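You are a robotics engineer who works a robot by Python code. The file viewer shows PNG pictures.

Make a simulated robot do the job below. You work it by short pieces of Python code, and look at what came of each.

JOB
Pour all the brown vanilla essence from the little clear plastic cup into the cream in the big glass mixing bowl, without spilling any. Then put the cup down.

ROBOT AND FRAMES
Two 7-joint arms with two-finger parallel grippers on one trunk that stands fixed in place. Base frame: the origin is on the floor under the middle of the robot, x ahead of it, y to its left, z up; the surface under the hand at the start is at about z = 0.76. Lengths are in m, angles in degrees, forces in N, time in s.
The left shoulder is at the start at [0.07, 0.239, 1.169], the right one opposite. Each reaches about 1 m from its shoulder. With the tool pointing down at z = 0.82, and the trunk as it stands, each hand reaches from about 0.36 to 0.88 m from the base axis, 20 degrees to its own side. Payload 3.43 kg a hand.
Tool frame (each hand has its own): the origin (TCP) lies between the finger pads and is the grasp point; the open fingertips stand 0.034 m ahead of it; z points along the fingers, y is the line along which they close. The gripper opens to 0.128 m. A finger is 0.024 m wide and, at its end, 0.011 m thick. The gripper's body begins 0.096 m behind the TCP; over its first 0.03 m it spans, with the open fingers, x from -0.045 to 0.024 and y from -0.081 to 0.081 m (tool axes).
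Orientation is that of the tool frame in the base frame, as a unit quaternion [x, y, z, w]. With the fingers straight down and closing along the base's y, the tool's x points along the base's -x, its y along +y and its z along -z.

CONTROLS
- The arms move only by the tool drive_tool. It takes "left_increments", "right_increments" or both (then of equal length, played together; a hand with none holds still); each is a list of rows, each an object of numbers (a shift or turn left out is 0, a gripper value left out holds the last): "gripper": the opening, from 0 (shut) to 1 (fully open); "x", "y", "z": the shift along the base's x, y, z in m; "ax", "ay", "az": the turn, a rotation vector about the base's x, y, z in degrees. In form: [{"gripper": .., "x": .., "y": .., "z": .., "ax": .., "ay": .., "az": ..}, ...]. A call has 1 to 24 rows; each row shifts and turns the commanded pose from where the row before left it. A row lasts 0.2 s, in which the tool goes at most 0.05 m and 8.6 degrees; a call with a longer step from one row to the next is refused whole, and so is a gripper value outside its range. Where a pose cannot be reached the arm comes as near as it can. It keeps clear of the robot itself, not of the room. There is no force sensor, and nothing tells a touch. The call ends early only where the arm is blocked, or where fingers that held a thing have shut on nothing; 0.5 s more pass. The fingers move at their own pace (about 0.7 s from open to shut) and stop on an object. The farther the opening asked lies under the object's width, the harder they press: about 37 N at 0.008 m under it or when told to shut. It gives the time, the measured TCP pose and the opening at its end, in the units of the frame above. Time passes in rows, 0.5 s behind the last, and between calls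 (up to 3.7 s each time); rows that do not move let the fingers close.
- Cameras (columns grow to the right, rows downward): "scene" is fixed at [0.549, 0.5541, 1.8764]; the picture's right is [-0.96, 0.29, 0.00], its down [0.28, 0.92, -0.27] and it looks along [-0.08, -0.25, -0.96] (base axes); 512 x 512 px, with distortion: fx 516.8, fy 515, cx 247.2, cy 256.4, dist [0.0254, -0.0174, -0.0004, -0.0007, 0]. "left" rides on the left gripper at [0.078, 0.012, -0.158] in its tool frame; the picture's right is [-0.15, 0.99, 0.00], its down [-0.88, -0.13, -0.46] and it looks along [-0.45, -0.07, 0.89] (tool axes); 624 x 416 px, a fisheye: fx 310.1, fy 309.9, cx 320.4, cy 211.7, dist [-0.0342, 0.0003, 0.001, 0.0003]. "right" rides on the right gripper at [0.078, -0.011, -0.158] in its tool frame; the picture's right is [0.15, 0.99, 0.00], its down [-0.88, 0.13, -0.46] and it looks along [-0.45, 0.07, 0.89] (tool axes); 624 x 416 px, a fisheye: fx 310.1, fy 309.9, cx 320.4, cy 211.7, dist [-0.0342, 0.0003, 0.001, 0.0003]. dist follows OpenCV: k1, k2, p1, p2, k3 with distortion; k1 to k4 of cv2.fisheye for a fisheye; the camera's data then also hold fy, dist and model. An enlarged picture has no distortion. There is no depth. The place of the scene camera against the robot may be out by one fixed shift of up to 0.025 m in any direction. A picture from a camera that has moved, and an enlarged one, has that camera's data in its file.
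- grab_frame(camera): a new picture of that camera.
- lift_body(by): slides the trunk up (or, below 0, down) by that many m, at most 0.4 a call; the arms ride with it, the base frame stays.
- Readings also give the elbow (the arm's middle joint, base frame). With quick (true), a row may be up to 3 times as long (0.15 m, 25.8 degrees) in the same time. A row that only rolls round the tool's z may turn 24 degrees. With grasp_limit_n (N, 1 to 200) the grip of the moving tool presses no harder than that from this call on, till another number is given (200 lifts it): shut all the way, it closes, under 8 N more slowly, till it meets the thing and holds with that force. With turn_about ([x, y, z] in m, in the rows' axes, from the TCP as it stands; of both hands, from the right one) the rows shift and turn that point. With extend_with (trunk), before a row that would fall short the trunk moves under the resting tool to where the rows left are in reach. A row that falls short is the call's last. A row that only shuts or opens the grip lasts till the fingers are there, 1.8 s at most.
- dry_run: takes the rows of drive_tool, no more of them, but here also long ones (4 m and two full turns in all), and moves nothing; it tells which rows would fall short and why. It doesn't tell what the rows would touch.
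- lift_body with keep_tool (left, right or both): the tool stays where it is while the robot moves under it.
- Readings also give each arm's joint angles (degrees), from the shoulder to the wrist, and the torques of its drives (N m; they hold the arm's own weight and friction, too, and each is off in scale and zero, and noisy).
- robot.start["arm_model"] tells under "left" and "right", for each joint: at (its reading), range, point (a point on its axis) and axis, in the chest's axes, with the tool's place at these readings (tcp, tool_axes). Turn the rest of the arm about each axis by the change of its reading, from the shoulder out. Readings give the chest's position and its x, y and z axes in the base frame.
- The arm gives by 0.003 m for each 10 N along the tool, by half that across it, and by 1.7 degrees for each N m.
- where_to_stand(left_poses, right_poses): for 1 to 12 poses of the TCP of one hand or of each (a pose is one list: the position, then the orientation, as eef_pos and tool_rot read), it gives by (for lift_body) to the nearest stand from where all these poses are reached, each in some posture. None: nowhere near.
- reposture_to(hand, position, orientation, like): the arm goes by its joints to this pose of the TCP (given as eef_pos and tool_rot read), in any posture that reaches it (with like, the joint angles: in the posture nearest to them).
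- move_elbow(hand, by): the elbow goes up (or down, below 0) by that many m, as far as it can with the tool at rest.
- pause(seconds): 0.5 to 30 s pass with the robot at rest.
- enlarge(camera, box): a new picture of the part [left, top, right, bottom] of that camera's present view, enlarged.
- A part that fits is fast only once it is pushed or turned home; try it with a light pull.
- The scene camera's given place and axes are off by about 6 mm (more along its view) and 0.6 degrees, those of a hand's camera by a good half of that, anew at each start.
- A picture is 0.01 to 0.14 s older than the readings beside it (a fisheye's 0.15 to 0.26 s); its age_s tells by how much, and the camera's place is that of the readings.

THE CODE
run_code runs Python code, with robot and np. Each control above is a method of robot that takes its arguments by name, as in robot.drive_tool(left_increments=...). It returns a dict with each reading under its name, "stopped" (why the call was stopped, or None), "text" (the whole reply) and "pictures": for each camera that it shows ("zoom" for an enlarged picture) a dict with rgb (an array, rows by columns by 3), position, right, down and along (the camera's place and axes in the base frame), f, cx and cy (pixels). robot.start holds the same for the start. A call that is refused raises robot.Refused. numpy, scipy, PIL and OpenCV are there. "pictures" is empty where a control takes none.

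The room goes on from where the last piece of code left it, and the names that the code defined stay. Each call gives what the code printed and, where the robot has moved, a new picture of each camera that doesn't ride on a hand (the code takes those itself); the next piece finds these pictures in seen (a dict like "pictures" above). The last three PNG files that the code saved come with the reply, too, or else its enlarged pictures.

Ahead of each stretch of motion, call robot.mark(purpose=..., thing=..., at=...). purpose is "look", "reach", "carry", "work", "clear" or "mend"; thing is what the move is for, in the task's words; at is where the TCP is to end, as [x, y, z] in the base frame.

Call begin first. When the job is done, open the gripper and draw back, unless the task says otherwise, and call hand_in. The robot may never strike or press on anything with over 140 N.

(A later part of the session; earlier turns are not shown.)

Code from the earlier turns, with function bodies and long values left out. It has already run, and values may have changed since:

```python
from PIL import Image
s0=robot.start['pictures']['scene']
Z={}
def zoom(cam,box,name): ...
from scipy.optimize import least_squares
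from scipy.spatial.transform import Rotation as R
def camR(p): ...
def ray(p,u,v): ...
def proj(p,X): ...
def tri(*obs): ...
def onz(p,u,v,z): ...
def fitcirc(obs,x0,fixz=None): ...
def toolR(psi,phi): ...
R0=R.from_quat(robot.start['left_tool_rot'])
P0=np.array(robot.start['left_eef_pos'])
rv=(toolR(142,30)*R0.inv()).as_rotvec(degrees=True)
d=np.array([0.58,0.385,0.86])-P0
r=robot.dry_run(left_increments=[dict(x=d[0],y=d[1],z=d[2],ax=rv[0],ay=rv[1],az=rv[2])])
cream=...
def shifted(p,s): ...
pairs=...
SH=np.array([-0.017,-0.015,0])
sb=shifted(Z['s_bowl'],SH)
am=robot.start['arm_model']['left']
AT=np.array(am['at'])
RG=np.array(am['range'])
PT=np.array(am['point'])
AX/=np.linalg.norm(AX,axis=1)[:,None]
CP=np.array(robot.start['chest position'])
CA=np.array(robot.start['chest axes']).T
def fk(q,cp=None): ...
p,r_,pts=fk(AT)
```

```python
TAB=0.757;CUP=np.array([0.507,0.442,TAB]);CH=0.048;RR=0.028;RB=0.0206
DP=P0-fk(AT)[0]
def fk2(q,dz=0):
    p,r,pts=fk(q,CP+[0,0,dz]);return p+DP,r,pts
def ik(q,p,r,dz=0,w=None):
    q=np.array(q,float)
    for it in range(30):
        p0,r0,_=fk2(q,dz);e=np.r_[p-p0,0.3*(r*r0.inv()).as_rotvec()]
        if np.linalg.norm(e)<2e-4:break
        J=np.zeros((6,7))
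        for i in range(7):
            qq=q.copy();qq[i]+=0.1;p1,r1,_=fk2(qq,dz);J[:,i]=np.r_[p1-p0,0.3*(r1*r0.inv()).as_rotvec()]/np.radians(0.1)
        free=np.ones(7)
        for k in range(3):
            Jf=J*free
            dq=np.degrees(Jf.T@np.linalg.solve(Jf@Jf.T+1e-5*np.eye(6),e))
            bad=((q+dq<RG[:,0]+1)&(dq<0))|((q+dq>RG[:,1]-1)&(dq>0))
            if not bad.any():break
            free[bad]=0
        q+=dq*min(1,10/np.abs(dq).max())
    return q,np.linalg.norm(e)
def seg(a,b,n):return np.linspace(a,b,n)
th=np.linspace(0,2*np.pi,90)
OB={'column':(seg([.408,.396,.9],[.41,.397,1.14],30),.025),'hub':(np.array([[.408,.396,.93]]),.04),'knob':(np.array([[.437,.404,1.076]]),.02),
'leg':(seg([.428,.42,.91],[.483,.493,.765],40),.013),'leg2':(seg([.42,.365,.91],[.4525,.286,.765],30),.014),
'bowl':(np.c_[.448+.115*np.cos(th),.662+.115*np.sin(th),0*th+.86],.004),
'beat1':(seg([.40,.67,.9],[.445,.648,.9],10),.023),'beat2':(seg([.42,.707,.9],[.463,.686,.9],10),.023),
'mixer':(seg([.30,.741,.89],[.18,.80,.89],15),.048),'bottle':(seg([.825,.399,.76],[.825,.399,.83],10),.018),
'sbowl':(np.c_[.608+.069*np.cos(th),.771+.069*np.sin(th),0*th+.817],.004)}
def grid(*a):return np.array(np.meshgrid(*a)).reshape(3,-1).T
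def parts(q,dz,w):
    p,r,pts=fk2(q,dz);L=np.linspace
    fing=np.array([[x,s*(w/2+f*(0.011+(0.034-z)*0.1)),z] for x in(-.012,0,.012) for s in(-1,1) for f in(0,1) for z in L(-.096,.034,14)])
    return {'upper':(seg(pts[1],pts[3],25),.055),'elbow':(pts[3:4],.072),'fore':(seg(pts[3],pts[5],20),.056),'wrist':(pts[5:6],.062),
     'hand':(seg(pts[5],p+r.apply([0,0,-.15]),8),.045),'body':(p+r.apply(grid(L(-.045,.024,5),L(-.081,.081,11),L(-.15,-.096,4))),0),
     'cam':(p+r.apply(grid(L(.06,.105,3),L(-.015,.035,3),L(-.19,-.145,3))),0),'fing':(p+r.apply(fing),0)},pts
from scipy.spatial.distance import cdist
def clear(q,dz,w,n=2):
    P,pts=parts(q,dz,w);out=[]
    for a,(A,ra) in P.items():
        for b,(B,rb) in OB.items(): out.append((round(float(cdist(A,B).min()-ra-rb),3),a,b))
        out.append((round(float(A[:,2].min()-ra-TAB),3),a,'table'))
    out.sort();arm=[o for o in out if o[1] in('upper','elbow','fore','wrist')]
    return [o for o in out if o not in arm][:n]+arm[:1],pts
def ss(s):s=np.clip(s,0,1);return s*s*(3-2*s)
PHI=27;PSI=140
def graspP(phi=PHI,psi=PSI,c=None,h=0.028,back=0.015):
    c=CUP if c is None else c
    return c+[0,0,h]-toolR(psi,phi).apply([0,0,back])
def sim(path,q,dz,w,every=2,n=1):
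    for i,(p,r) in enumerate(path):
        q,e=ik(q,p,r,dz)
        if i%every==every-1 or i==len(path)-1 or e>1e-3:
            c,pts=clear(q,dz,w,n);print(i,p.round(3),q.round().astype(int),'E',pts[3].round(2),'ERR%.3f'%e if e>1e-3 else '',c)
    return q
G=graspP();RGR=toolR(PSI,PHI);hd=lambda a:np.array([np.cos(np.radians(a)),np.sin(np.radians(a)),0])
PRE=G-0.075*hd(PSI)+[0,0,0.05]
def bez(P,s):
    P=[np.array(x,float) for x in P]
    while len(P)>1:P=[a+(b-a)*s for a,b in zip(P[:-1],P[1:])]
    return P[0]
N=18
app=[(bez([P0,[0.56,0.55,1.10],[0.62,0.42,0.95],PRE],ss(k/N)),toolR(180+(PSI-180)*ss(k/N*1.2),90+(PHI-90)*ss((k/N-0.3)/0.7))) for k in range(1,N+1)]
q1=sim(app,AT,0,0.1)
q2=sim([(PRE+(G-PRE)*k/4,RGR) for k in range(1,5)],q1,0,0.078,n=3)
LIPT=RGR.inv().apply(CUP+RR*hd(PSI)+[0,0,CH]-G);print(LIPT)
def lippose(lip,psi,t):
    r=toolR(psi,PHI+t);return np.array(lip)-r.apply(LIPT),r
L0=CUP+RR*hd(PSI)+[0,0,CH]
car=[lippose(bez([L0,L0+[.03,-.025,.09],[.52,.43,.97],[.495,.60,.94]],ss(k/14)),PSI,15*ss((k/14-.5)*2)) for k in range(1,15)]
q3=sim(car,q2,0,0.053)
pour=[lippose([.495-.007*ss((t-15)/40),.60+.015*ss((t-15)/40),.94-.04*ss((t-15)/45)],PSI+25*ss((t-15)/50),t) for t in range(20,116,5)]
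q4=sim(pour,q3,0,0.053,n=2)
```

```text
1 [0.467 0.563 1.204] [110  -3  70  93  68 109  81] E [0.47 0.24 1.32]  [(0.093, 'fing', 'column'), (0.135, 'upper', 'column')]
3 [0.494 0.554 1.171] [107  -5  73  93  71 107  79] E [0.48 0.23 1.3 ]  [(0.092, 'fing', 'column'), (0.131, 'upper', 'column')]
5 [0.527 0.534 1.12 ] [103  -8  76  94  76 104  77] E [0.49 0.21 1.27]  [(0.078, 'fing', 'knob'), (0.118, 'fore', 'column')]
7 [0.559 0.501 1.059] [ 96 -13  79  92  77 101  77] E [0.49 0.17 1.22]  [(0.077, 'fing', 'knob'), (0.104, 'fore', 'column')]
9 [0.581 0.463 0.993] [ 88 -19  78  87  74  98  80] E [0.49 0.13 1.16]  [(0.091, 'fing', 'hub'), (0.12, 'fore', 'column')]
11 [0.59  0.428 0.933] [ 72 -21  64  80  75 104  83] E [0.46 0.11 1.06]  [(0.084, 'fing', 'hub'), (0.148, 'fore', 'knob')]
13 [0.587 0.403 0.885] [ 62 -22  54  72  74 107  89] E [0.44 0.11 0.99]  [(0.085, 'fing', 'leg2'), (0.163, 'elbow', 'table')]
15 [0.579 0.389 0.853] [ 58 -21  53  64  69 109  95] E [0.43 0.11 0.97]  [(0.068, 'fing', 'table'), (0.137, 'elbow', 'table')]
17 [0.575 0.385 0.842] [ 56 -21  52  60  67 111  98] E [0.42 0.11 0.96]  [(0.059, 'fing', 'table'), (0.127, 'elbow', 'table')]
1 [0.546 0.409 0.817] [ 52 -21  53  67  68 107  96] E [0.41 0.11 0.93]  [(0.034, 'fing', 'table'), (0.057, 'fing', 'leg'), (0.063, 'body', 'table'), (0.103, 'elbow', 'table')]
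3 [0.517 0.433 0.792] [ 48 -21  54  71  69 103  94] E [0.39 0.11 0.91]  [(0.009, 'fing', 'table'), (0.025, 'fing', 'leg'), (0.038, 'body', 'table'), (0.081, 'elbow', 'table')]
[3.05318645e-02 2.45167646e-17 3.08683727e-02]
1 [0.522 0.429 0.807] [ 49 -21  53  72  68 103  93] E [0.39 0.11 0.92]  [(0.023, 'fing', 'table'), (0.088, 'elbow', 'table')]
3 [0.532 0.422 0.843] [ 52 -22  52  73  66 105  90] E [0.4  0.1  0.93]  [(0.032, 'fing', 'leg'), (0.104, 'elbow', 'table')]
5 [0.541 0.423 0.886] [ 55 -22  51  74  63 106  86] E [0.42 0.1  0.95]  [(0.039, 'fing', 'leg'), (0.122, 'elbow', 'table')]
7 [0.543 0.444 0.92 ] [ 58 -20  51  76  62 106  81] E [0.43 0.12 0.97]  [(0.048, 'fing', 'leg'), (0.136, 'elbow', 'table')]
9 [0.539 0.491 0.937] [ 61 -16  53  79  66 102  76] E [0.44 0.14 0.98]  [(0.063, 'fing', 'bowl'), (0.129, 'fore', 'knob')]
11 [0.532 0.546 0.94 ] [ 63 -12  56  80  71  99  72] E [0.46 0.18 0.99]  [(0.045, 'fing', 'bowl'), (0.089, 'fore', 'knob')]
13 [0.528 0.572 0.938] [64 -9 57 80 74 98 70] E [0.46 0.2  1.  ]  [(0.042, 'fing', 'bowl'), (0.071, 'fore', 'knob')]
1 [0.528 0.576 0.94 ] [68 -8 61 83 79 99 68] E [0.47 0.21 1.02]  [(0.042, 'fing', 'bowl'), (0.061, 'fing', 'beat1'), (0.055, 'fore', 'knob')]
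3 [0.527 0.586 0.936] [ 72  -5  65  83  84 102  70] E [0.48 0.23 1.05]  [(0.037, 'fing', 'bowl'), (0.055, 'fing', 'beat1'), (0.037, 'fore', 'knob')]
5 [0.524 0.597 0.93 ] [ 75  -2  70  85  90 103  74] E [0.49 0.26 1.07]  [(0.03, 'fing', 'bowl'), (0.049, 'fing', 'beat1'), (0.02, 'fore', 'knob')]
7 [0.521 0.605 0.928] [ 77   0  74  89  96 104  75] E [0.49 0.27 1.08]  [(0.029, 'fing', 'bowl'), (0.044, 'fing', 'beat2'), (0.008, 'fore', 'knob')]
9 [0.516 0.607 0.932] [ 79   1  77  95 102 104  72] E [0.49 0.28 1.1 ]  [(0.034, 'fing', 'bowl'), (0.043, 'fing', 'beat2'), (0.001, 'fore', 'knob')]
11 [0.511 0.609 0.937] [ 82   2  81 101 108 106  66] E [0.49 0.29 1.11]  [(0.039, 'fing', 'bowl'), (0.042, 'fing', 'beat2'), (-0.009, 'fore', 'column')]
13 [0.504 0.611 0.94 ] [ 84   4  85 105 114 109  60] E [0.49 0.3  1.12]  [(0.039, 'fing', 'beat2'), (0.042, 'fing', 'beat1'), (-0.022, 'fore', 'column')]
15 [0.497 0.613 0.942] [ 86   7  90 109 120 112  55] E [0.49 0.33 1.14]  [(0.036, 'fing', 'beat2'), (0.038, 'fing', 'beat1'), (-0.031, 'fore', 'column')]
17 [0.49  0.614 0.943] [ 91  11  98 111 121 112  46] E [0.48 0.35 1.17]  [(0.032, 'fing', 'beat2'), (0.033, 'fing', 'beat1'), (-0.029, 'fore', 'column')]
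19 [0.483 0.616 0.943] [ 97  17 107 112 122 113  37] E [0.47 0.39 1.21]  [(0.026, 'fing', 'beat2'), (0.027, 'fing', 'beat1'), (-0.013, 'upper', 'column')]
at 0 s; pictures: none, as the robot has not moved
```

```python
def swivel(q,dz=0):
    _,_,pts=fk2(q,dz);S,E,W=pts[1],pts[3],pts[5];a=(W-S)/np.linalg.norm(W-S)
    u=np.array([0,0,1.])-a*a[2];u/=np.linalg.norm(u);l=np.cross(u,a)
    return np.degrees(np.arctan2((E-S)@l,(E-S)@u))  # + = elbow to the left (outwards)
def iks(q,p,r,sw,dz=0):
    def f(x):
        p0,r0,_=fk2(x,dz);return np.r_[p-p0,0.3*(r*r0.inv()).as_rotvec(),0.1*np.radians(swivel(x,dz)-sw)]
    s=least_squares(f,np.clip(q,RG[:,0]+1.1,RG[:,1]-1.1),bounds=(RG[:,0]+1,RG[:,1]-1));return s.x,np.linalg.norm(s.fun)
print('start swivel',swivel(AT))
keys={'pre':(PRE,RGR),'G':(G,RGR),'lift':car[6],'mid':car[9],'over':car[-1],'t55':pour[7],'t115':pour[-1]}
for dz in [0,0.06,0.12]:
    print('dz',dz)
    for k,(p,r) in keys.items():
        q=np.array([80,-10,30,70,40,90,60.])
        for sw in [-50,-30,-10,10]:
            q,e=iks(q,p,r,sw,dz);c,pts=clear(q,dz,0.055,0)
            print(' ',k,sw,q.round().astype(int),pts[3].round(2),c,'ERR%.3f'%e if e>1e-3 else '')
```

```text
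start swivel -92.60815033277449
dz 0
  pre -50 [ 90 -19 133  60   7  86 130] [0.48 0.12 1.14] [(0.133, 'wrist', 'table')] 
  pre -30 [ 93 -15 146  60  -5  86 137] [0.49 0.15 1.17] [(0.133, 'wrist', 'table')] ERR0.012
  pre -10 [ 93 -14 146  59  -5  87 137] [0.49 0.15 1.16] [(0.132, 'wrist', 'table')] ERR0.047
  pre 10 [ 93 -14 146  58  -5  88 137] [0.49 0.15 1.16] [(0.13, 'wrist', 'bottle')] ERR0.082
  G -50 [ 88 -18 135  71   6  73 131] [0.48 0.13 1.13] [(0.083, 'wrist', 'table')] 
  G -30 [ 92 -13 146  71  -5  73 139] [0.49 0.16 1.15] [(0.083, 'wrist', 'table')] ERR0.014
  G -10 [ 91 -13 146  70  -5  74 139] [0.49 0.16 1.15] [(0.083, 'wrist', 'table')] ERR0.049
  G 10 [ 91 -13 146  70  -5  74 139] [0.49 0.16 1.15] [(0.082, 'wrist', 'table')] ERR0.084
  lift -50 [ 98 -19 134  75   3  78 125] [0.48 0.12 1.21] [(0.167, 'wrist', 'bottle')] 
  lift -30 [103 -14 146  75  -8  79 134] [0.49 0.15 1.23] [(0.156, 'upper', 'column')] ERR0.013
  lift -10 [103 -14 146  74  -8  79 134] [0.49 0.16 1.23] [(0.154, 'upper', 'column')] ERR0.048
  lift 10 [102 -13 146  73  -8  80 133] [0.49 0.16 1.23] [(0.152, 'upper', 'column')] ERR0.083
  mid -50 [104 -15 133  79   3  71 119] [0.48 0.15 1.25] [(0.143, 'fore', 'column')] 
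  mid -30 [109  -8 146  79 -11  72 130] [0.48 0.2  1.28] [(0.131, 'fore', 'column')] ERR0.009
  mid -10 [109  -8 146  78 -11  72 129] [0.48 0.2  1.28] [(0.129, 'fore', 'column')] ERR0.044
  mid 10 [109  -7 146  78 -11  73 129] [0.48 0.2  1.28] [(0.128, 'fore', 'column')] ERR0.078
  over -50 [106  -6 129  80   8  62 109] [0.49 0.22 1.27] [(0.097, 'fore', 'column')] 
  over -30 [113   2 146  80 -13  63 125] [0.47 0.27 1.31] [(0.09, 'fore', 'column')] 
  over -10 [114   2 146  80 -13  62 125] [0.47 0.28 1.32] [(0.089, 'fore', 'column')] ERR0.035
  over 10 [114   3 146  80 -13  62 124] [0.47 0.28 1.32] [(0.089, 'fore', 'column')] ERR0.070
  t55 -50 [113   5 121  89  53  59  87] [0.47 0.3  1.32] [(0.068, 'fore', 'column')] 
  t55 -30 [123  13 136  89  32  49 101] [0.43 0.36 1.37] [(0.089, 'fore', 'column')] 
  t55 -10 [130  20 146  89  11  44 117] [0.39 0.4  1.4 ] [(0.104, 'fore', 'column')] ERR0.008
  t55 10 [131  21 146  91  11  43 116] [0.38 0.41 1.41] [(0.109, 'fore', 'column')] ERR0.041
  t115 -50 [113  23 117 112 110  95  28] [0.43 0.43 1.3 ] [(0.065, 'fore', 'column')] 
  t115 -30 [127  30 124 112 102  77  24] [0.37 0.48 1.37] [(0.107, 'wrist', 'mixer')] 
  t115 -10 [141  39 129 112  94  59  21] [0.28 0.53 1.4 ] [(0.107, 'wrist', 'mixer')] 
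  t115 10 [157  49 132 112  86  41  21] [0.2  0.58 1.4 ] [(0.107, 'wrist', 'mixer')] 
dz 0.06
  pre -50 [ 83 -17 132  52   8  87 133] [0.48 0.14 1.15] [(0.133, 'wrist', 'table')] 
  pre -30 [ 86 -13 146  52  -4  87 140] [0.49 0.16 1.17] [(0.133, 'wrist', 'table')] ERR0.011
  pre -10 [ 86 -12 146  51  -4  88 140] [0.49 0.17 1.17] [(0.131, 'wrist', 'table')] ERR0.046
  pre 10 [ 85 -12 146  49  -4  89 140] [0.49 0.17 1.17] [(0.13, 'wrist', 'table')] ERR0.081
  G -50 [ 81 -15 134  63   7  74 134] [0.48 0.15 1.14] [(0.083, 'wrist', 'table')] 
  G -30 [ 84 -11 146  63  -4  75 141] [0.49 0.18 1.16] [(0.083, 'wrist', 'table')] ERR0.014
  G -10 [ 84 -11 146  62  -4  75 141] [0.49 0.18 1.16] [(0.082, 'wrist', 'table')] ERR0.049
  G 10 [ 84 -11 146  61  -4  76 141] [0.49 0.18 1.15] [(0.081, 'wrist', 'table')] ERR0.083
  lift -50 [ 92 -18 134  70   5  77 128] [0.49 0.13 1.22] [(0.167, 'wrist', 'bottle')] 
  lift -30 [ 96 -13 146  70  -7  78 136] [0.49 0.16 1.25] [(0.16, 'upper', 'column')] ERR0.013
  lift -10 [ 96 -13 146  69  -7  78 136] [0.49 0.16 1.24] [(0.158, 'upper', 'column')] ERR0.048
  lift 10 [ 96 -12 146  68  -7  79 136] [0.49 0.17 1.24] [(0.156, 'upper', 'column')] ERR0.083
  mid -50 [ 98 -13 133  75   5  70 122] [0.49 0.16 1.26] [(0.144, 'fore', 'column')] 
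  mid -30 [103  -7 146  75  -9  70 132] [0.49 0.2  1.3 ] [(0.136, 'fore', 'column')] ERR0.010
  mid -10 [103  -7 146  75  -9  70 132] [0.49 0.2  1.3 ] [(0.135, 'fore', 'column')] ERR0.045
  mid 10 [103  -7 146  75  -9  71 131] [0.49 0.21 1.3 ] [(0.134, 'fore', 'column')] ERR0.080
  over -50 [100  -5 131  78  10  60 112] [0.5  0.23 1.28] [(0.102, 'fore', 'column')] 
  over -30 [107   2 146  78 -10  60 126] [0.49 0.27 1.33] [(0.099, 'fore', 'column')] ERR0.004
  over -10 [107   3 146  78 -10  59 126] [0.49 0.28 1.33] [(0.099, 'fore', 'column')] ERR0.039
  over 10 [108   3 146  78 -10  59 126] [0.49 0.28 1.33] [(0.1, 'fore', 'column')] ERR0.074
  t55 -50 [108   6 125  88  57  55  86] [0.48 0.31 1.34] [(0.082, 'fore', 'column')] 
  t55 -30 [118  15 139  88  35  44 100] [0.44 0.37 1.4 ] [(0.103, 'fore', 'column')] 
  t55 -10 [122  20 146  89  20  40 111] [0.42 0.4  1.42] [(0.114, 'fore', 'column')] ERR0.016
  t55 10 [124  21 146  90  19  39 110] [0.41 0.41 1.43] [(0.119, 'fore', 'column')] ERR0.049
  t115 -50 [107  26 123 110 114  93  25] [0.43 0.45 1.32] [(0.08, 'fore', 'column')] 
  t115 -30 [120  34 130 110 106  77  19] [0.37 0.5  1.38] [(0.107, 'wrist', 'mixer')] 
  t115 -10 [134  44 135 110  99  59  15] [0.3  0.55 1.41] [(0.107, 'wrist', 'mixer')] 
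  t115 10 [149  55 138 110  91  41  13] [0.21 0.6  1.41] [(0.107, 'wrist', 'mixer')] 
dz 0.12
  pre -50 [ 75 -13 132  40  10  91 137] [0.47 0.17 1.16] [(0.133, 'wrist', 'table')] 
  pre -30 [ 77  -9 146  40  -4  91 142] [0.48 0.19 1.17] [(0.126, 'elbow', 'column')] ERR0.010
  pre -10 [ 77  -9 146  38  -4  92 142] [0.48 0.19 1.16] [(0.122, 'elbow', 'column')] ERR0.044
  pre 10 [ 76  -9 146  36  -4  94 142] [0.48 0.19 1.16] [(0.118, 'elbow', 'column')] ERR0.079
  G -50 [ 73 -12 134  51   8  78 137] [0.47 0.17 1.14] [(0.083, 'wrist', 'table')] 
  G -30 [ 76  -8 146  51  -4  78 143] [0.48 0.2  1.16] [(0.083, 'wrist', 'table')] ERR0.013
  G -10 [ 76  -8 146  50  -4  79 143] [0.48 0.2  1.16] [(0.082, 'wrist', 'table')] ERR0.048
  G 10 [ 75  -8 146  49  -4  79 143] [0.48 0.2  1.15] [(0.081, 'wrist', 'table')] ERR0.083
  lift -50 [ 85 -16 134  63   6  78 131] [0.49 0.14 1.23] [(0.167, 'wrist', 'bottle')] 
  lift -30 [ 89 -11 146  63  -6  78 139] [0.49 0.17 1.25] [(0.16, 'fore', 'column')] ERR0.013
  lift -10 [ 89 -11 146  62  -6  79 139] [0.49 0.17 1.25] [(0.16, 'fore', 'column')] ERR0.048
  lift 10 [ 89 -11 146  61  -6  80 139] [0.49 0.18 1.25] [(0.159, 'fore', 'column')] ERR0.083
  mid -50 [ 91 -12 134  70   6  69 125] [0.5  0.18 1.28] [(0.143, 'fore', 'column')] 
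  mid -30 [ 96  -7 146  70  -7  69 134] [0.5  0.21 1.3 ] [(0.138, 'fore', 'column')] ERR0.012
  mid -10 [ 96  -6 146  70  -7  69 134] [0.5  0.21 1.3 ] [(0.137, 'fore', 'column')] ERR0.047
  mid 10 [ 96  -6 146  70  -7  70 133] [0.5  0.21 1.31] [(0.137, 'fore', 'column')] ERR0.082
  over -50 [ 95  -4 133  73  11  58 115] [0.5  0.24 1.3 ] [(0.105, 'fore', 'column')] 
  over -30 [100   3 146  73  -7  58 127] [0.5  0.28 1.34] [(0.105, 'fore', 'column')] ERR0.008
  over -10 [100   3 146  74  -7  58 127] [0.5  0.28 1.34] [(0.106, 'fore', 'column')] ERR0.043
  over 10 [101   3 146  74  -7  58 127] [0.49 0.28 1.34] [(0.106, 'fore', 'column')] ERR0.078
  t55 -50 [103   8 128  86  61  51  85] [0.49 0.32 1.36] [(0.093, 'fore', 'column')] 
  t55 -30 [111  17 142  86  38  40  99] [0.46 0.38 1.41] [(0.113, 'fore', 'column')] 
  t55 -10 [114  20 146  87  30  37 104] [0.44 0.4  1.43] [(0.121, 'fore', 'column')] ERR0.024
  t55 10 [116  21 146  88  29  36 103] [0.44 0.41 1.44] [(0.125, 'fore', 'column')] ERR0.058
  t115 -50 [100  28 129 106 119  92  23] [0.43 0.46 1.33] [(0.093, 'fore', 'column')] 
  t115 -30 [112  38 137 106 110  76  16] [0.38 0.52 1.39] [(0.107, 'wrist', 'mixer')] 
  t115 -10 [124  49 143 106 102  59  10] [0.31 0.57 1.42] [(0.107, 'wrist', 'mixer')] 
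  t115 10 [139  60 145 106  94  42   7] [0.22 0.62 1.42] [(0.107, 'wrist', 'mixer')]
at 0 s; pictures: none, as the robot has not moved
```

```python
OB['rhand']=(np.r_[seg([.6655,.09,1.22],[.6655,.09,1.38],8),seg([.586,.015,1.40],[.66,.027,1.48],4)],.04)
PRE=G-0.07*hd(PSI)+[0,0,0.065]
qp,e=iks(np.array([90,-19,133,60,7,86,130.]),PRE,RGR,-45);print(PRE,qp,e)
for s in np.linspace(0,1,13):
    q=AT+(qp-AT)*s;p,r,pts=fk2(q);c,_=clear(q,0,0.128,2)
    line=P0+(PRE-P0)*np.clip((p-P0)@(PRE-P0)/np.sum((PRE-P0)**2),0,1)
    print(round(s,2),p.round(3),'off line %.3f'%np.linalg.norm(p-line),pts[3].round(2),c)
q2=sim([(PRE+(G-PRE)*k/4,RGR) for k in range(1,5)],qp,0,0.078,n=3)
q3=sim(car,q2,0,0.053)
q4=sim(pour,q3,0,0.053,n=2);print(swivel(q2),swivel(q3),swivel(q4))
```

```text
[0.57086137 0.38841395 0.85680986] [ 93.28077871 -18.10928449 138.41463657  63.28807143   1.83538356
  84.9968369  131.87805341] 7.829348739427855e-13
0.0 [0.457 0.565 1.216] off line 0.000 [0.47 0.25 1.33] [(0.083, 'fing', 'column'), (0.117, 'fing', 'knob'), (0.137, 'upper', 'column')]
0.08 [0.464 0.555 1.182] off line 0.006 [0.47 0.24 1.32] [(0.066, 'fing', 'column'), (0.088, 'fing', 'knob'), (0.132, 'elbow', 'rhand')]
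0.17 [0.471 0.544 1.15 ] off line 0.012 [0.48 0.23 1.31] [(0.056, 'fing', 'column'), (0.062, 'fing', 'knob'), (0.123, 'elbow', 'rhand')]
0.25 [0.477 0.533 1.12 ] off line 0.016 [0.48 0.22 1.29] [(0.039, 'fing', 'knob'), (0.048, 'fing', 'column'), (0.114, 'elbow', 'rhand')]
0.33 [0.483 0.522 1.091] off line 0.020 [0.48 0.21 1.28] [(0.026, 'fing', 'knob'), (0.041, 'fing', 'column'), (0.106, 'elbow', 'rhand')]
0.42 [0.49  0.511 1.063] off line 0.023 [0.49 0.2  1.26] [(0.025, 'fing', 'knob'), (0.036, 'fing', 'column'), (0.098, 'elbow', 'rhand')]
0.5 [0.498 0.5   1.035] off line 0.024 [0.49 0.19 1.25] [(0.032, 'fing', 'column'), (0.035, 'fing', 'knob'), (0.092, 'elbow', 'rhand')]
0.58 [0.508 0.487 1.008] off line 0.025 [0.49 0.18 1.24] [(0.031, 'fing', 'column'), (0.045, 'fing', 'hub'), (0.085, 'elbow', 'rhand')]
0.67 [0.518 0.473 0.979] off line 0.024 [0.49 0.17 1.22] [(0.03, 'fing', 'hub'), (0.032, 'fing', 'column'), (0.08, 'elbow', 'rhand')]
0.75 [0.531 0.456 0.95 ] off line 0.021 [0.49 0.16 1.21] [(0.023, 'fing', 'hub'), (0.037, 'fing', 'column'), (0.077, 'elbow', 'rhand')]
0.83 [0.544 0.437 0.92 ] off line 0.017 [0.49 0.15 1.19] [(0.032, 'fing', 'hub'), (0.045, 'fing', 'column'), (0.075, 'elbow', 'rhand')]
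0.92 [0.557 0.415 0.889] off line 0.010 [0.49 0.14 1.18] [(0.05, 'fing', 'leg2'), (0.054, 'fing', 'hub'), (0.073, 'fore', 'rhand')]
1.0 [0.571 0.388 0.857] off line 0.000 [0.49 0.13 1.17] [(0.052, 'fing', 'leg2'), (0.074, 'fing', 'table'), (0.076, 'fore', 'rhand')]
1 [0.544 0.411 0.824] [ 91 -17 139  68   2  79 133] E [0.49 0.13 1.15]  [(0.041, 'fing', 'table'), (0.053, 'fing', 'leg'), (0.069, 'fing', 'leg2'), (0.084, 'elbow', 'rhand')]
3 [0.517 0.433 0.792] [ 89 -16 139  71   2  73 133] E [0.49 0.14 1.14]  [(0.009, 'fing', 'table'), (0.025, 'fing', 'leg'), (0.038, 'body', 'table'), (0.083, 'wrist', 'table')]
1 [0.522 0.429 0.807] [ 90 -17 138  72   2  74 133] E [0.49 0.14 1.15]  [(0.023, 'fing', 'table'), (0.086, 'elbow', 'rhand')]
3 [0.532 0.422 0.843] [ 94 -18 138  73   2  76 131] E [0.49 0.13 1.17]  [(0.032, 'fing', 'leg'), (0.078, 'elbow', 'rhand')]
5 [0.541 0.423 0.886] [ 98 -19 138  74   1  78 129] E [0.48 0.12 1.2 ]  [(0.039, 'fing', 'leg'), (0.068, 'fore', 'rhand')]
7 [0.543 0.444 0.92 ] [101 -17 137  76  -1  77 126] E [0.48 0.13 1.23]  [(0.048, 'fing', 'leg'), (0.065, 'fore', 'rhand')]
9 [0.539 0.491 0.937] [105 -13 136  79  -1  71 122] E [0.48 0.17 1.26]  [(0.063, 'fing', 'bowl'), (0.084, 'elbow', 'rhand')]
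11 [0.532 0.546 0.94 ] [108  -7 136  80   0  64 118] E [0.48 0.21 1.28]  [(0.045, 'fing', 'bowl'), (0.106, 'elbow', 'rhand')]
13 [0.528 0.572 0.938] [109  -3 136  80   0  62 116] E [0.48 0.24 1.29]  [(0.042, 'fing', 'bowl'), (0.094, 'fore', 'column')]
1 [0.528 0.576 0.94 ] [115   1 139  83   3  58 113] E [0.47 0.27 1.32]  [(0.042, 'fing', 'bowl'), (0.061, 'fing', 'beat1'), (0.089, 'fore', 'column')]
3 [0.527 0.586 0.936] [119   7 141  83   8  55 113] E [0.45 0.31 1.35]  [(0.037, 'fing', 'bowl'), (0.055, 'fing', 'beat1'), (0.086, 'fore', 'column')]
5 [0.524 0.597 0.93 ] [123  13 142  85  13  51 113] E [0.43 0.35 1.37]  [(0.03, 'fing', 'bowl'), (0.049, 'fing', 'beat1'), (0.09, 'fore', 'column')]
7 [0.521 0.605 0.928] [128  18 143  89  17  45 112] E [0.4  0.39 1.39]  [(0.029, 'fing', 'bowl'), (0.044, 'fing', 'beat2'), (0.099, 'fore', 'column')]
9 [0.516 0.607 0.932] [135  24 145  95  20  37 108] E [0.36 0.43 1.42]  [(0.034, 'fing', 'bowl'), (0.043, 'fing', 'beat2'), (0.113, 'fore', 'column')]
11 [0.511 0.609 0.937] [142  30 146 101  24  28 100] E [0.31 0.47 1.44]  [(0.039, 'fing', 'bowl'), (0.042, 'fing', 'beat2'), (0.128, 'fore', 'column')]
13 [0.504 0.611 0.94 ] [150  38 146 105  30  22  88] E [0.26 0.52 1.44]  [(0.039, 'fing', 'beat2'), (0.042, 'fing', 'beat1'), (0.146, 'fore', 'column')]
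15 [0.497 0.613 0.942] [161  48 144 109  29  15  81] E [0.18 0.57 1.42]  [(0.036, 'fing', 'beat2'), (0.038, 'fing', 'beat1'), (0.162, 'wrist', 'column')]
17 [0.49  0.614 0.943] [168  53 138 111  57  17  47] E [0.14 0.6  1.4 ]  [(0.032, 'fing', 'beat2'), (0.033, 'fing', 'beat1'), (0.14, 'wrist', 'mixer')]
19 [0.483 0.616 0.943] [167  55 132 112  79  30  23] E [0.14 0.6  1.39]  [(0.026, 'fing', 'beat2'), (0.027, 'fing', 'beat1'), (0.107, 'wrist', 'mixer')]
-45.97821779469197 -42.242427379969364 21.99498443688201
at 0 s; pictures: none, as the robot has not moved
```

```python
def rows_from(path,p,r,grip=None):
    rows=[]
    for i,(p1,r1) in enumerate(path):
        d=np.array(p1)-p;rv=(r1*r.inv()).as_rotvec(degrees=True)
        row=dict(x=float(d[0]),y=float(d[1]),z=float(d[2]),ax=float(rv[0]),ay=float(rv[1]),az=float(rv[2]))
        if grip is not None and grip[i] is not None: row['gripper']=float(grip[i])
        assert np.linalg.norm(d)<=0.05 and np.linalg.norm(rv)<=8.6,(i,d,rv)
        rows.append(row);p,r=np.array(p1),r1
    return rows
MID=np.array([0.585,0.47,1.05]);N=8
app1=[(bez([P0,[0.56,0.545,1.14],MID],ss(k/N)),toolR(180-28*ss(k/N),90-15*ss(k/N))) for k in range(1,N+1)]
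qm=sim(app1,AT,0,0.11,n=2)
rows=rows_from(app1,P0,R0,[1-0.36*min(1,k/5) for k in range(1,N+1)])
print(robot.dry_run(left_increments=rows)['text'])
for sw in [-52,-60]:
    qp,e=iks(qp,PRE,RGR,sw);print(sw,qp.round(1))
    for s in np.linspace(0,1,6):
        q=qm+(qp-qm)*s;p,r,pts=fk2(q);c,_=clear(q,0,0.082,2)
        print(round(s,2),p.round(3),pts[3].round(2),c)
    q2=sim([(PRE+(G-PRE)*k/4,RGR) for k in range(1,5)],qp,0,0.078,n=3,every=4)
    q3=sim(car,q2,0,0.053,every=7)
    q4=sim(pour,q3,0,0.053,n=2,every=4);print(swivel(q2),swivel(q3),swivel(q4))
```

```text
1 [0.487 0.557 1.192] [108  -4  71  90  68 109  82] E [0.48 0.24 1.31]  [(0.089, 'fing', 'column'), (0.105, 'fing', 'knob'), (0.129, 'elbow', 'rhand')]
3 [0.54  0.531 1.136] [102  -8  75  86  71 107  82] E [0.49 0.21 1.27]  [(0.082, 'fing', 'knob'), (0.099, 'fing', 'column'), (0.103, 'elbow', 'rhand')]
5 [0.575 0.492 1.078] [ 96 -14  76  85  72 104  80] E [0.49 0.17 1.22]  [(0.083, 'fing', 'knob'), (0.104, 'fing', 'column'), (0.08, 'elbow', 'rhand')]
7 [0.585 0.47  1.05 ] [ 93 -17  77  86  73 102  79] E [0.49 0.15 1.2 ]  [(0.088, 'fing', 'knob'), (0.104, 'fing', 'column'), (0.075, 'elbow', 'rhand')]
every row is in reach
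-52 [ 90.8 -20.4 131.4  63.3   7.9  85.3 127.8]
0.0 [0.585 0.47  1.05 ] [0.49 0.15 1.2 ] [(0.096, 'fing', 'knob'), (0.113, 'body', 'knob'), (0.075, 'elbow', 'rhand')]
0.2 [0.562 0.458 0.998] [0.49 0.14 1.19] [(0.081, 'fing', 'hub'), (0.085, 'fing', 'column'), (0.075, 'elbow', 'rhand')]
0.4 [0.547 0.445 0.957] [0.49 0.14 1.18] [(0.052, 'fing', 'hub'), (0.065, 'fing', 'column'), (0.076, 'elbow', 'rhand')]
0.6 [0.542 0.43  0.922] [0.49 0.13 1.17] [(0.043, 'fing', 'hub'), (0.053, 'fing', 'leg'), (0.078, 'fore', 'rhand')]
0.8 [0.551 0.413 0.89 ] [0.48 0.12 1.16] [(0.057, 'fing', 'hub'), (0.059, 'fing', 'leg'), (0.078, 'fore', 'rhand')]
1.0 [0.571 0.388 0.857] [0.48 0.11 1.15] [(0.072, 'fing', 'leg2'), (0.074, 'fing', 'table'), (0.081, 'fore', 'rhand')]
3 [0.517 0.433 0.792] [ 86 -19 132  71   9  73 129] E [0.48 0.12 1.12]  [(0.009, 'fing', 'table'), (0.025, 'fing', 'leg'), (0.038, 'body', 'table'), (0.083, 'wrist', 'table')]
6 [0.543 0.43  0.904] [ 97 -21 130  75   6  78 123] E [0.48 0.11 1.2 ]  [(0.043, 'fing', 'leg'), (0.066, 'fore', 'rhand')]
13 [0.528 0.572 0.938] [106  -6 130  80   7  62 110] E [0.49 0.22 1.27]  [(0.042, 'fing', 'bowl'), (0.097, 'fore', 'column')]
3 [0.527 0.586 0.936] [116   4 135  83  16  56 107] E [0.46 0.29 1.33]  [(0.037, 'fing', 'bowl'), (0.055, 'fing', 'beat1'), (0.084, 'fore', 'column')]
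7 [0.521 0.605 0.928] [125  15 139  89  27  47 105] E [0.42 0.37 1.38]  [(0.029, 'fing', 'bowl'), (0.044, 'fing', 'beat2'), (0.093, 'fore', 'column')]
11 [0.511 0.609 0.937] [140  28 143 101  33  30  93] E [0.33 0.45 1.44]  [(0.039, 'fing', 'bowl'), (0.042, 'fing', 'beat2'), (0.124, 'fore', 'column')]
15 [0.497 0.613 0.942] [161  48 144 109  34  16  77] E [0.19 0.57 1.42]  [(0.036, 'fing', 'beat2'), (0.038, 'fing', 'beat1'), (0.162, 'wrist', 'column')]
19 [0.483 0.616 0.943] [166  54 132 112  80  31  23] E [0.15 0.6  1.39]  [(0.026, 'fing', 'beat2'), (0.027, 'fing', 'beat1'), (0.107, 'wrist', 'mixer')]
-52.79361119736403 -49.24223297593511 20.824600487628864
-60 [ 87.9 -22.  124.1  62.5  13.9  86.7 123.8]
0.0 [0.585 0.47  1.05 ] [0.49 0.15 1.2 ] [(0.096, 'fing', 'knob'), (0.113, 'body', 'knob'), (0.075, 'elbow', 'rhand')]
0.2 [0.567 0.457 1.   ] [0.49 0.14 1.19] [(0.085, 'fing', 'hub'), (0.09, 'fing', 'column'), (0.075, 'elbow', 'rhand')]
0.4 [0.555 0.443 0.959] [0.49 0.13 1.17] [(0.059, 'fing', 'hub'), (0.072, 'fing', 'column'), (0.078, 'elbow', 'rhand')]
0.6 [0.551 0.429 0.924] [0.48 0.12 1.16] [(0.051, 'fing', 'hub'), (0.06, 'fing', 'leg'), (0.078, 'fore', 'rhand')]
0.8 [0.557 0.412 0.89 ] [0.48 0.11 1.15] [(0.062, 'fing', 'hub'), (0.064, 'fing', 'leg'), (0.082, 'fore', 'rhand')]
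1.0 [0.572 0.389 0.856] [0.48 0.1  1.13] [(0.073, 'fing', 'leg2'), (0.073, 'fing', 'table'), (0.09, 'fore', 'rhand')]
3 [0.517 0.433 0.792] [ 84 -21 126  71  14  74 125] E [0.48 0.11 1.11]  [(0.009, 'fing', 'table'), (0.025, 'fing', 'leg'), (0.038, 'body', 'table'), (0.083, 'wrist', 'table')]
6 [0.543 0.43  0.904] [ 96 -22 128  75   8  78 121] E [0.48 0.11 1.19]  [(0.043, 'fing', 'leg'), (0.067, 'fore', 'rhand')]
13 [0.528 0.572 0.938] [105  -7 128  80   9  62 108] E [0.49 0.21 1.26]  [(0.042, 'fing', 'bowl'), (0.098, 'fore', 'column')]
3 [0.527 0.586 0.936] [115   3 133  83  19  57 105] E [0.47 0.28 1.33]  [(0.037, 'fing', 'bowl'), (0.055, 'fing', 'beat1'), (0.083, 'fore', 'column')]
7 [0.521 0.605 0.928] [124  14 137  89  29  48 103] E [0.42 0.36 1.38]  [(0.029, 'fing', 'bowl'), (0.044, 'fing', 'beat2'), (0.091, 'fore', 'column')]
11 [0.511 0.609 0.937] [139  27 142 101  36  31  90] E [0.33 0.45 1.43]  [(0.039, 'fing', 'bowl'), (0.042, 'fing', 'beat2'), (0.123, 'fore', 'column')]
15 [0.497 0.613 0.942] [160  47 143 109  38  17  73] E [0.19 0.56 1.42]  [(0.036, 'fing', 'beat2'), (0.038, 'fing', 'beat1'), (0.162, 'wrist', 'column')]
19 [0.483 0.616 0.943] [167  55 132 112  79  30  23] E [0.14 0.6  1.39]  [(0.026, 'fing', 'beat2'), (0.027, 'fing', 'beat1'), (0.107, 'wrist', 'mixer')]
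-58.28275544186931 -51.22798770045014 22.301879493910263
at 0 s; pictures: scene
```

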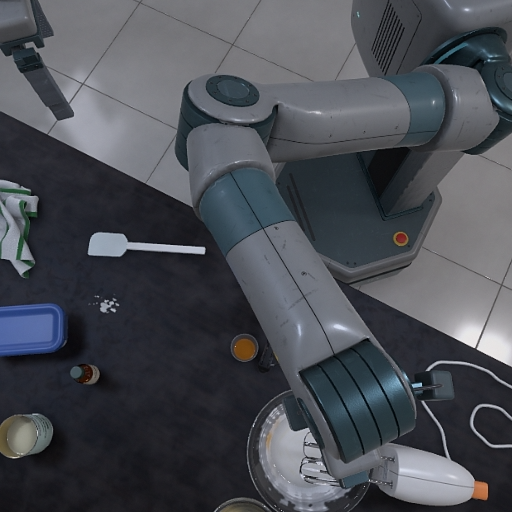

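```python
MID=np.array([0.59,0.452,1.005]);N=9
app1=[(bez([P0,[0.575,0.54,1.13],MID],ss(k/N)),toolR(180-33*ss(k/N),90-28*ss(k/N)**1.5)) for k in range(1,N+1)]
qm=sim(app1,AT,0,0.11,n=2,every=3)
rows=rows_from(app1,P0,R0,[1-0.36*min(1,k/5) for k in range(1,N+1)])
t=robot.dry_run(left_increments=rows)['text'];print(t)
if 'every row' in t:
    robot.mark(purpose='reach',thing='little clear plastic cup',at=[float(x) for x in G])
    st=robot.drive_tool(left_increments=rows);print(st['text'])
    CMD=app1[-1]
def shot(cam,name):
    p=robot.grab_frame(camera=cam)['pictures'][cam];Image.fromarray(p['rgb']).save(name+'.png');Z[name]=p;return p
shot('left','l1');shot('right','r1')
```

```text
2 [0.511 0.548 1.169] [106  -6  73  89  70 108  82] E [0.48 0.23 1.29]  [(0.091, 'fing', 'column'), (0.092, 'fing', 'knob'), (0.118, 'elbow', 'rhand')]
5 [0.575 0.493 1.067] [ 94 -14  76  82  70 103  81] E [0.49 0.17 1.2 ]  [(0.083, 'fing', 'knob'), (0.102, 'fing', 'column'), (0.079, 'elbow', 'rhand')]
8 [0.59  0.452 1.005] [ 86 -20  75  81  68 100  82] E [0.48 0.12 1.15]  [(0.094, 'fing', 'hub'), (0.099, 'fing', 'column'), (0.079, 'fore', 'rhand')]
every row is in reach
clock: 3.1
left_eef_pos: [0.591, 0.451, 1.0077]
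left_tool_rot: [0.276, 0.93, 0.068, -0.232]
left_grip_width: 0.0818
left_joint angles: [93.4, -20.9, 87.8, 80.4, 59.5, 92.1, 85.9]
left_joint torques: [27.92, 1.13, -9.21, -0.47, -0.72, 0.15, -0.07]
left_elbow: [0.4813, 0.117, 1.1945]
right_eef_pos: [0.6646, 0.0271, 1.243]
right_tool_rot: [0.0, 1.0, -0.001, -0.001]
right_grip_width: 0.1282
right_joint angles: [114.7, 0.8, -81.9, 51.9, -74.9, 111.2, -124.3]
right_joint torques: [31.27, 4.29, 8.02, -2.52, 0.55, -0.3, 0.2]
right_elbow: [0.4569, -0.2148, 1.3525]
left joints allow a turn about the tool's z of: [290.0, -90.0]
trunk travel left (down, up): [-0.649, 0.291]
chest position: [0.0055, -0.0001, 1.1686]
chest axes: [[1.0, 0.0, -0.005], [0.0, 1.0, -0.0005], [0.005, 0.0005, 1.0]]
at 3 s; pictures: scene, l1.png, r1.png
```

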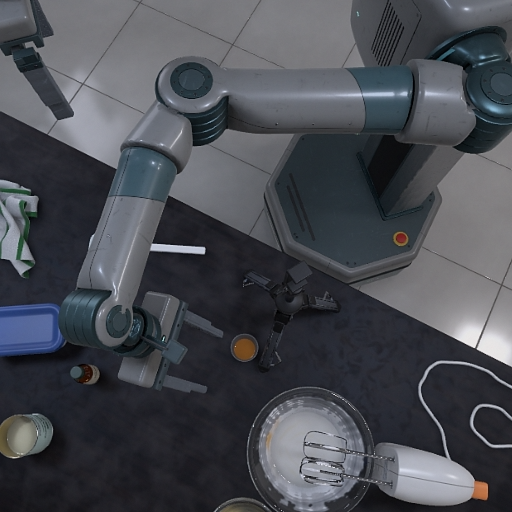

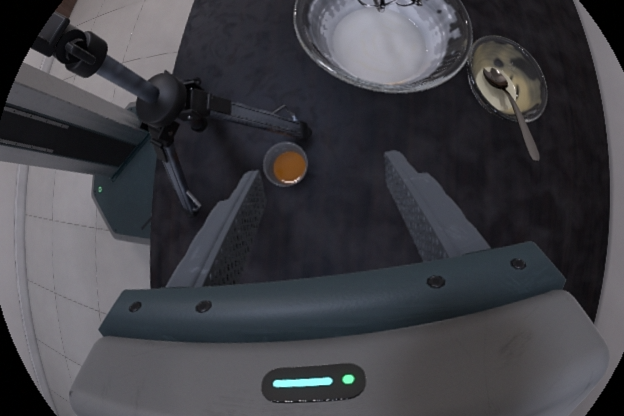

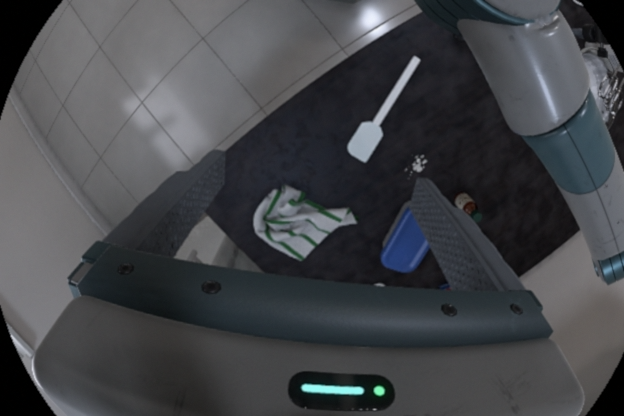

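```python
zoom('scene',[225,250,355,380],'s_trip')
zoom('scene',[240,372,420,512],'s_bowl2')
zoom('left',[246,124,326,204],'l_cup2')
```

```text
s_trip (512, 512, 3) {'position': array([0.549 , 0.5541, 1.8764]), 'right': array([-0.957 ,  0.2902,  0.    ]), 'down': array([ 0.2798,  0.9225, -0.2659]), 'along': array([-0.0772, -0.2545, -0.964 ]), 'f': 2029.9, 'cx': 87.9, 'cy': 25.2, 'age_s': 0.12}
s_bowl2 (512, 512, 3) {'position': array([0.549 , 0.5541, 1.8764]), 'right': array([-0.957 ,  0.2902,  0.    ]), 'down': array([ 0.2798,  0.9225, -0.2659]), 'along': array([-0.0772, -0.2545, -0.964 ]), 'f': 1473.7, 'cx': 20.4, 'cy': -241.4, 'age_s': 0.12}
l_cup2 (624, 624, 3) {'position': array([0.6044, 0.4594, 1.1835]), 'right': array([ 0.646 ,  0.7601, -0.0699]), 'down': array([ 0.7613, -0.6483, -0.0144]), 'along': array([-0.0562, -0.0439, -0.9975]), 'f': 2282.2, 'cx': 579.0, 'cy': 680.9, 'age_s': 0.201}
at 3 s; pictures: s_trip.png, s_bowl2.png, l_cup2.png
```

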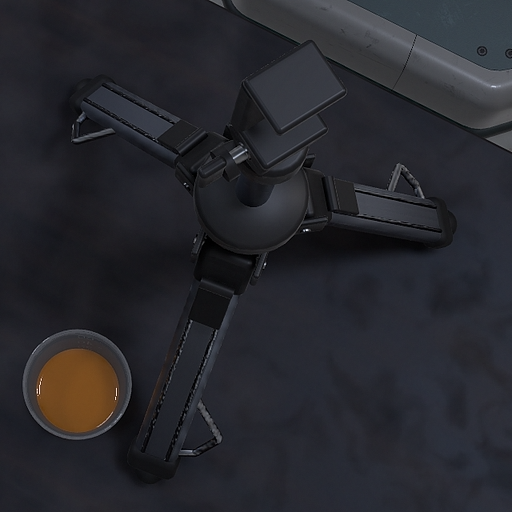

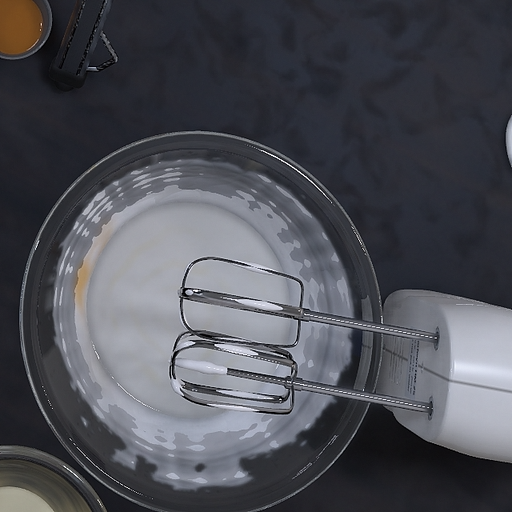

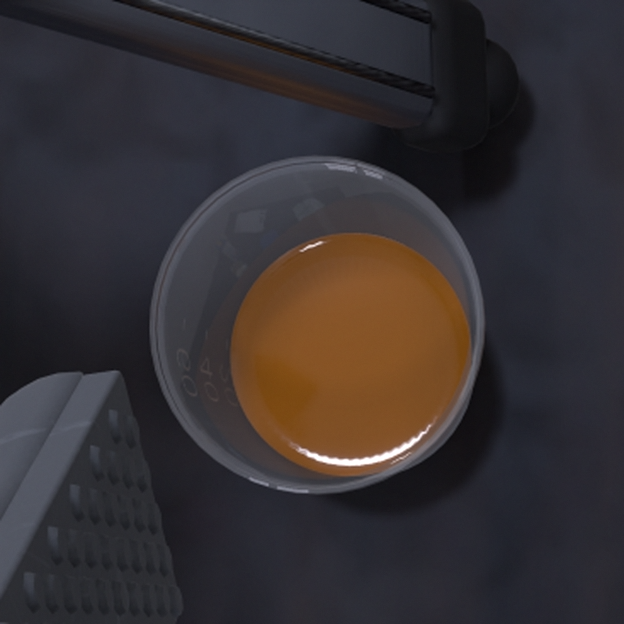

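```python
o1=(Z['l_cup'],[(209,330),(325,447),(437,345),(320,222),(240,255),(242,411),(406,414)])
o2=(Z['r_cup2'],[(215,380),(260,424),(353,320),(305,277),(245,305),(325,392)])
o3=(Z['l_cup2'],[(150,325),(318,156),(485,320),(315,494),(198,206),(436,205),(200,445)])
print(fitcirc([o1,o3],[.5,.44,.8,.028]),fitcirc([o1,o2,o3],[.5,.44,.8,.028]),fitcirc([o3],[.5,.44,.8,.028],0.805))
stp=shifted(Z['s_trip'],SH)
for a,b in [((148,412),(311,40)),((195,388),(347,93)),((250,455),(280,133)),((203,480),(243,80))]:
    print(tri((Z['l_trip'],*a),(stp,*b)))
qm=np.array(st['left_joint angles']);print(fk2(qm)[0],swivel(qm))
qp,e=iks(qp,PRE,RGR,-46);print(qp.round(1))
for s in np.linspace(0,1,9):
    q=qm+(qp-qm)*s;p,r,pts=fk2(q);c,_=clear(q,0,0.082,2)
    print(round(s,2),p.round(3),pts[3].round(2),c)
```

```text
(array([0.5077, 0.4454, 0.807 , 0.0281]), np.float64(0.0032)) (array([0.5071, 0.4446, 0.8024, 0.0284]), np.float64(0.0034)) (array([0.5087, 0.4479, 0.8003, 0.0284]), np.float64(0.0002))
(array([0.398 , 0.3771, 1.1471]), [0.0022, 0.0022])
(array([0.392 , 0.4005, 1.1483]), [0.0024, 0.0024])
(array([0.42  , 0.4076, 1.1463]), [0.0025, 0.0025])
(array([0.4269, 0.3846, 1.1473]), [0.0024, 0.0024])
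[0.59107969 0.45284935 1.00647052] -90.99217767090556
[ 93.  -18.5 137.4  63.3   2.7  85.  131.3]
0.0 [0.591 0.453 1.006] [0.48 0.12 1.19] [(0.105, 'fing', 'hub'), (0.11, 'fing', 'column'), (0.07, 'fore', 'rhand')]
0.12 [0.577 0.448 0.981] [0.48 0.12 1.19] [(0.083, 'fing', 'hub'), (0.094, 'fing', 'column'), (0.069, 'fore', 'rhand')]
0.25 [0.566 0.442 0.959] [0.48 0.12 1.19] [(0.067, 'fing', 'hub'), (0.079, 'fing', 'leg'), (0.069, 'fore', 'rhand')]
0.38 [0.558 0.436 0.939] [0.48 0.12 1.18] [(0.056, 'fing', 'hub'), (0.066, 'fing', 'leg'), (0.07, 'fore', 'rhand')]
0.5 [0.553 0.428 0.921] [0.48 0.12 1.18] [(0.052, 'fing', 'hub'), (0.059, 'fing', 'leg'), (0.071, 'fore', 'rhand')]
0.62 [0.552 0.42  0.904] [0.48 0.12 1.18] [(0.054, 'fing', 'hub'), (0.058, 'fing', 'leg'), (0.072, 'fore', 'rhand')]
0.75 [0.555 0.411 0.888] [0.48 0.12 1.17] [(0.061, 'fing', 'hub'), (0.062, 'fing', 'leg'), (0.074, 'fore', 'rhand')]
0.88 [0.561 0.401 0.872] [0.48 0.12 1.17] [(0.068, 'fing', 'leg2'), (0.07, 'fing', 'leg'), (0.075, 'fore', 'rhand')]
1.0 [0.571 0.388 0.857] [0.48 0.12 1.17] [(0.072, 'fing', 'leg2'), (0.074, 'fing', 'table'), (0.076, 'fore', 'rhand')]
at 3 s; pictures: none, as the robot has not moved
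```

```python
CUP=np.array([0.5075,0.445,TAB]);G=graspP();PRE=G-0.07*hd(PSI)+[0,0,0.065]
qp,e=iks(qp,PRE,RGR,-45)
robot.mark(purpose='reach',thing='little clear plastic cup',at=[float(x) for x in G])
st=robot.reposture_to(hand='left',position=PRE.tolist(),orientation=RGR.as_quat().tolist(),like=qp.tolist());print(st['text']);CMD=(PRE,RGR)
shot('left','l2');zoom('left',[230,110,430,310],'l_cup3')
```

```text
clock: 5.5
left_eef_pos: [0.5712, 0.391, 0.8575]
left_tool_rot: [0.293, 0.801, 0.18, -0.49]
left_grip_width: 0.0818
left_joint angles: [91.1, -19.8, 132.1, 63.2, 7.1, 84.7, 128.3]
left_joint torques: [28.9, 0.8, -5.91, -2.29, -0.98, 0.79, -0.05]
left_elbow: [0.4811, 0.1169, 1.154]
right_eef_pos: [0.6647, 0.0267, 1.2429]
right_tool_rot: [0.0, 1.0, -0.001, -0.001]
right_grip_width: 0.1282
right_joint angles: [114.5, 0.8, -81.5, 51.9, -75.2, 111.4, -124.2]
right_joint torques: [30.8, 3.79, 9.21, -3.25, 0.52, -0.28, 0.25]
right_elbow: [0.4586, -0.2088, 1.3517]
trunk travel left (down, up): [-0.649, 0.291]
chest position: [0.0056, -0.0004, 1.1686]
chest axes: [[1.0, 0.0, -0.005], [0.0, 1.0, -0.0003], [0.005, 0.0003, 1.0]]
l_cup3 (624, 624, 3) {'position': array([0.6603, 0.3317, 0.9982]), 'right': array([ 0.6882,  0.7136, -0.1307]), 'down': array([ 0.532 , -0.6188, -0.578 ]), 'along': array([-0.4933,  0.3283, -0.8055]), 'f': 883.4, 'cx': 279.5, 'cy': 317.5, 'age_s': 0.206}
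at 5 s; pictures: scene, l2.png, l_cup3.png
```

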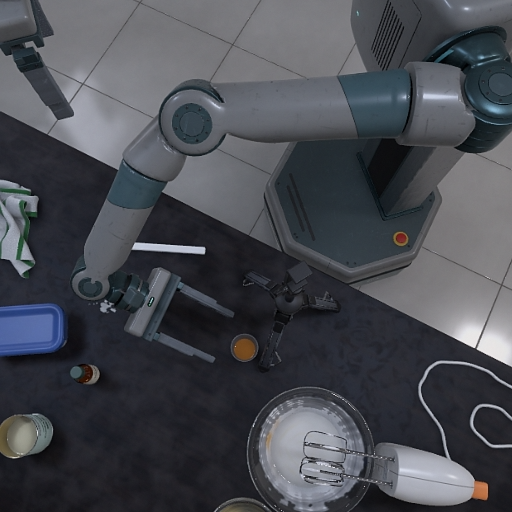

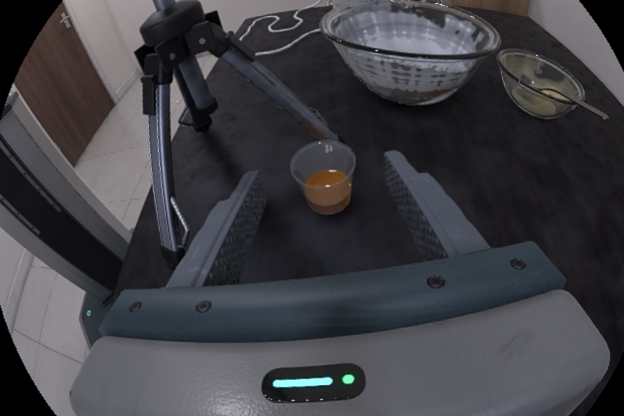

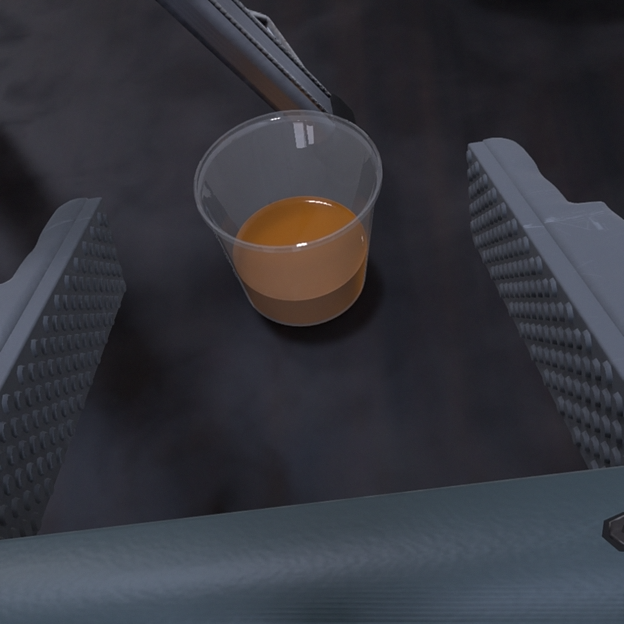

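```python
o4=(Z['l_cup3'],[(193,190),(290,110),(383,172),(290,250),(215,143),(355,125),(222,235),(357,222)])
b4=(Z['l_cup3'],[(302,327),(270,320),(340,315),(357,299),(255,308)])
print(fitcirc([o1,o3,o4],[.5,.44,.8,.028]),fitcirc([o4],[.5,.44,.8,.028],0.805),fitcirc([b4],[.5,.44,.8,.028],0.757))
Pc=np.array(st['left_eef_pos']);Rc=R.from_quat(st['left_tool_rot']);w=st['left_grip_width']
tips=np.array([[x,y,.034] for x in(.012,-.012) for y in(-w/2,w/2)])
print(proj(Z['l_cup3'],Pc+Rc.apply(tips)).round(1))
def adj(p,x):
    q=dict(p);M=camR(p);M2=M@R.from_rotvec(x[:3]).as_matrix()
    q['right'],q['down'],q['along']=M2.T;q['position']=np.array(p['position'])+M@x[3:6];return q
b1=(Z['l_cup'],[(350,211),(400,226),(428,265),(320,216)]);b2=(Z['r_cup2'],[(159,372),(166,396),(180,405),(170,338),(195,313)])
def cres(o,cx,c,z,r):
    p=adj(o[0],cx);out=[]
    for u,v in o[1]:
        O,d=ray(p,u,v);X=O+d*(z-O[2])/d[2];out.append((np.hypot(*(X[:2]-c))-r)/0.001)
    return out
def res(x):
    L,Rr=x[:6],x[6:12];c=x[12:14];out=[]
    for o in(o1,o3,o4):out+=cres(o,L,c,x[14],x[15])
    out+=cres(o2,Rr,c,x[14],x[15])+cres(b2,Rr,c,x[16],x[17])
    for o in(b1,b4):out+=cres(o,L,c,x[16],x[17])
    out+=list(((proj(adj(Z['l_cup3'],L),Pc+Rc.apply(tips))-np.array([(102,197),(468,143),(126,285),(470,234)]))/3).ravel())
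    out+=list(L[:3]/0.006)+list(L[3:]/0.003)+list(Rr[:3]/0.006)+list(Rr[3:]/0.003)
    return out
s=least_squares(res,np.r_[np.zeros(12),.507,.445,.805,.028,.757,.02],x_scale=0.01);print(s.x.round(4),np.abs(s.fun).max());LC=s.x[:6];RC=s.x[6:12]
zoom('left',[310,0,510,120],'l_bowl3');zoom('scene',[150,270,290,410],'s_pre')
```

```text
(array([0.508 , 0.446 , 0.8089, 0.0283]), np.float64(0.0042)) (array([0.5053, 0.4491, 0.8   , 0.0294]), np.float64(0.0003)) (array([0.5072, 0.4475, 0.7941, 0.0207]), np.float64(0.0001))
[[ 94.8 215.9]
 [449.1 166. ]
 [118.5 307.8]
 [455.2 262.9]]
[-1.000e-04  1.200e-03  5.700e-03 -3.000e-03  5.100e-03  2.700e-03
 -2.400e-03 -1.000e-03  2.900e-03  3.000e-04  1.500e-03  1.000e-03
  5.114e-01  4.412e-01  8.076e-01  2.800e-02  7.595e-01  2.080e-02] 1.9848688468317375
l_bowl3 (624, 624, 3) {'position': array([0.6603, 0.3317, 0.9982]), 'right': array([ 0.6882,  0.7136, -0.1307]), 'down': array([ 0.532 , -0.6188, -0.578 ]), 'along': array([-0.4933,  0.3283, -0.8055]), 'f': 648.1, 'cx': 26.5, 'cy': 744.7, 'age_s': 0.206}
s_pre (512, 512, 3) {'position': array([0.549 , 0.5541, 1.8764]), 'right': array([-0.957 ,  0.2902,  0.    ]), 'down': array([ 0.2798,  0.9225, -0.2659]), 'along': array([-0.0772, -0.2545, -0.964 ]), 'f': 1886.6, 'cx': 355.0, 'cy': -49.9, 'age_s': 0.125}
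at 5 s; pictures: l_bowl3.png, s_pre.png
```

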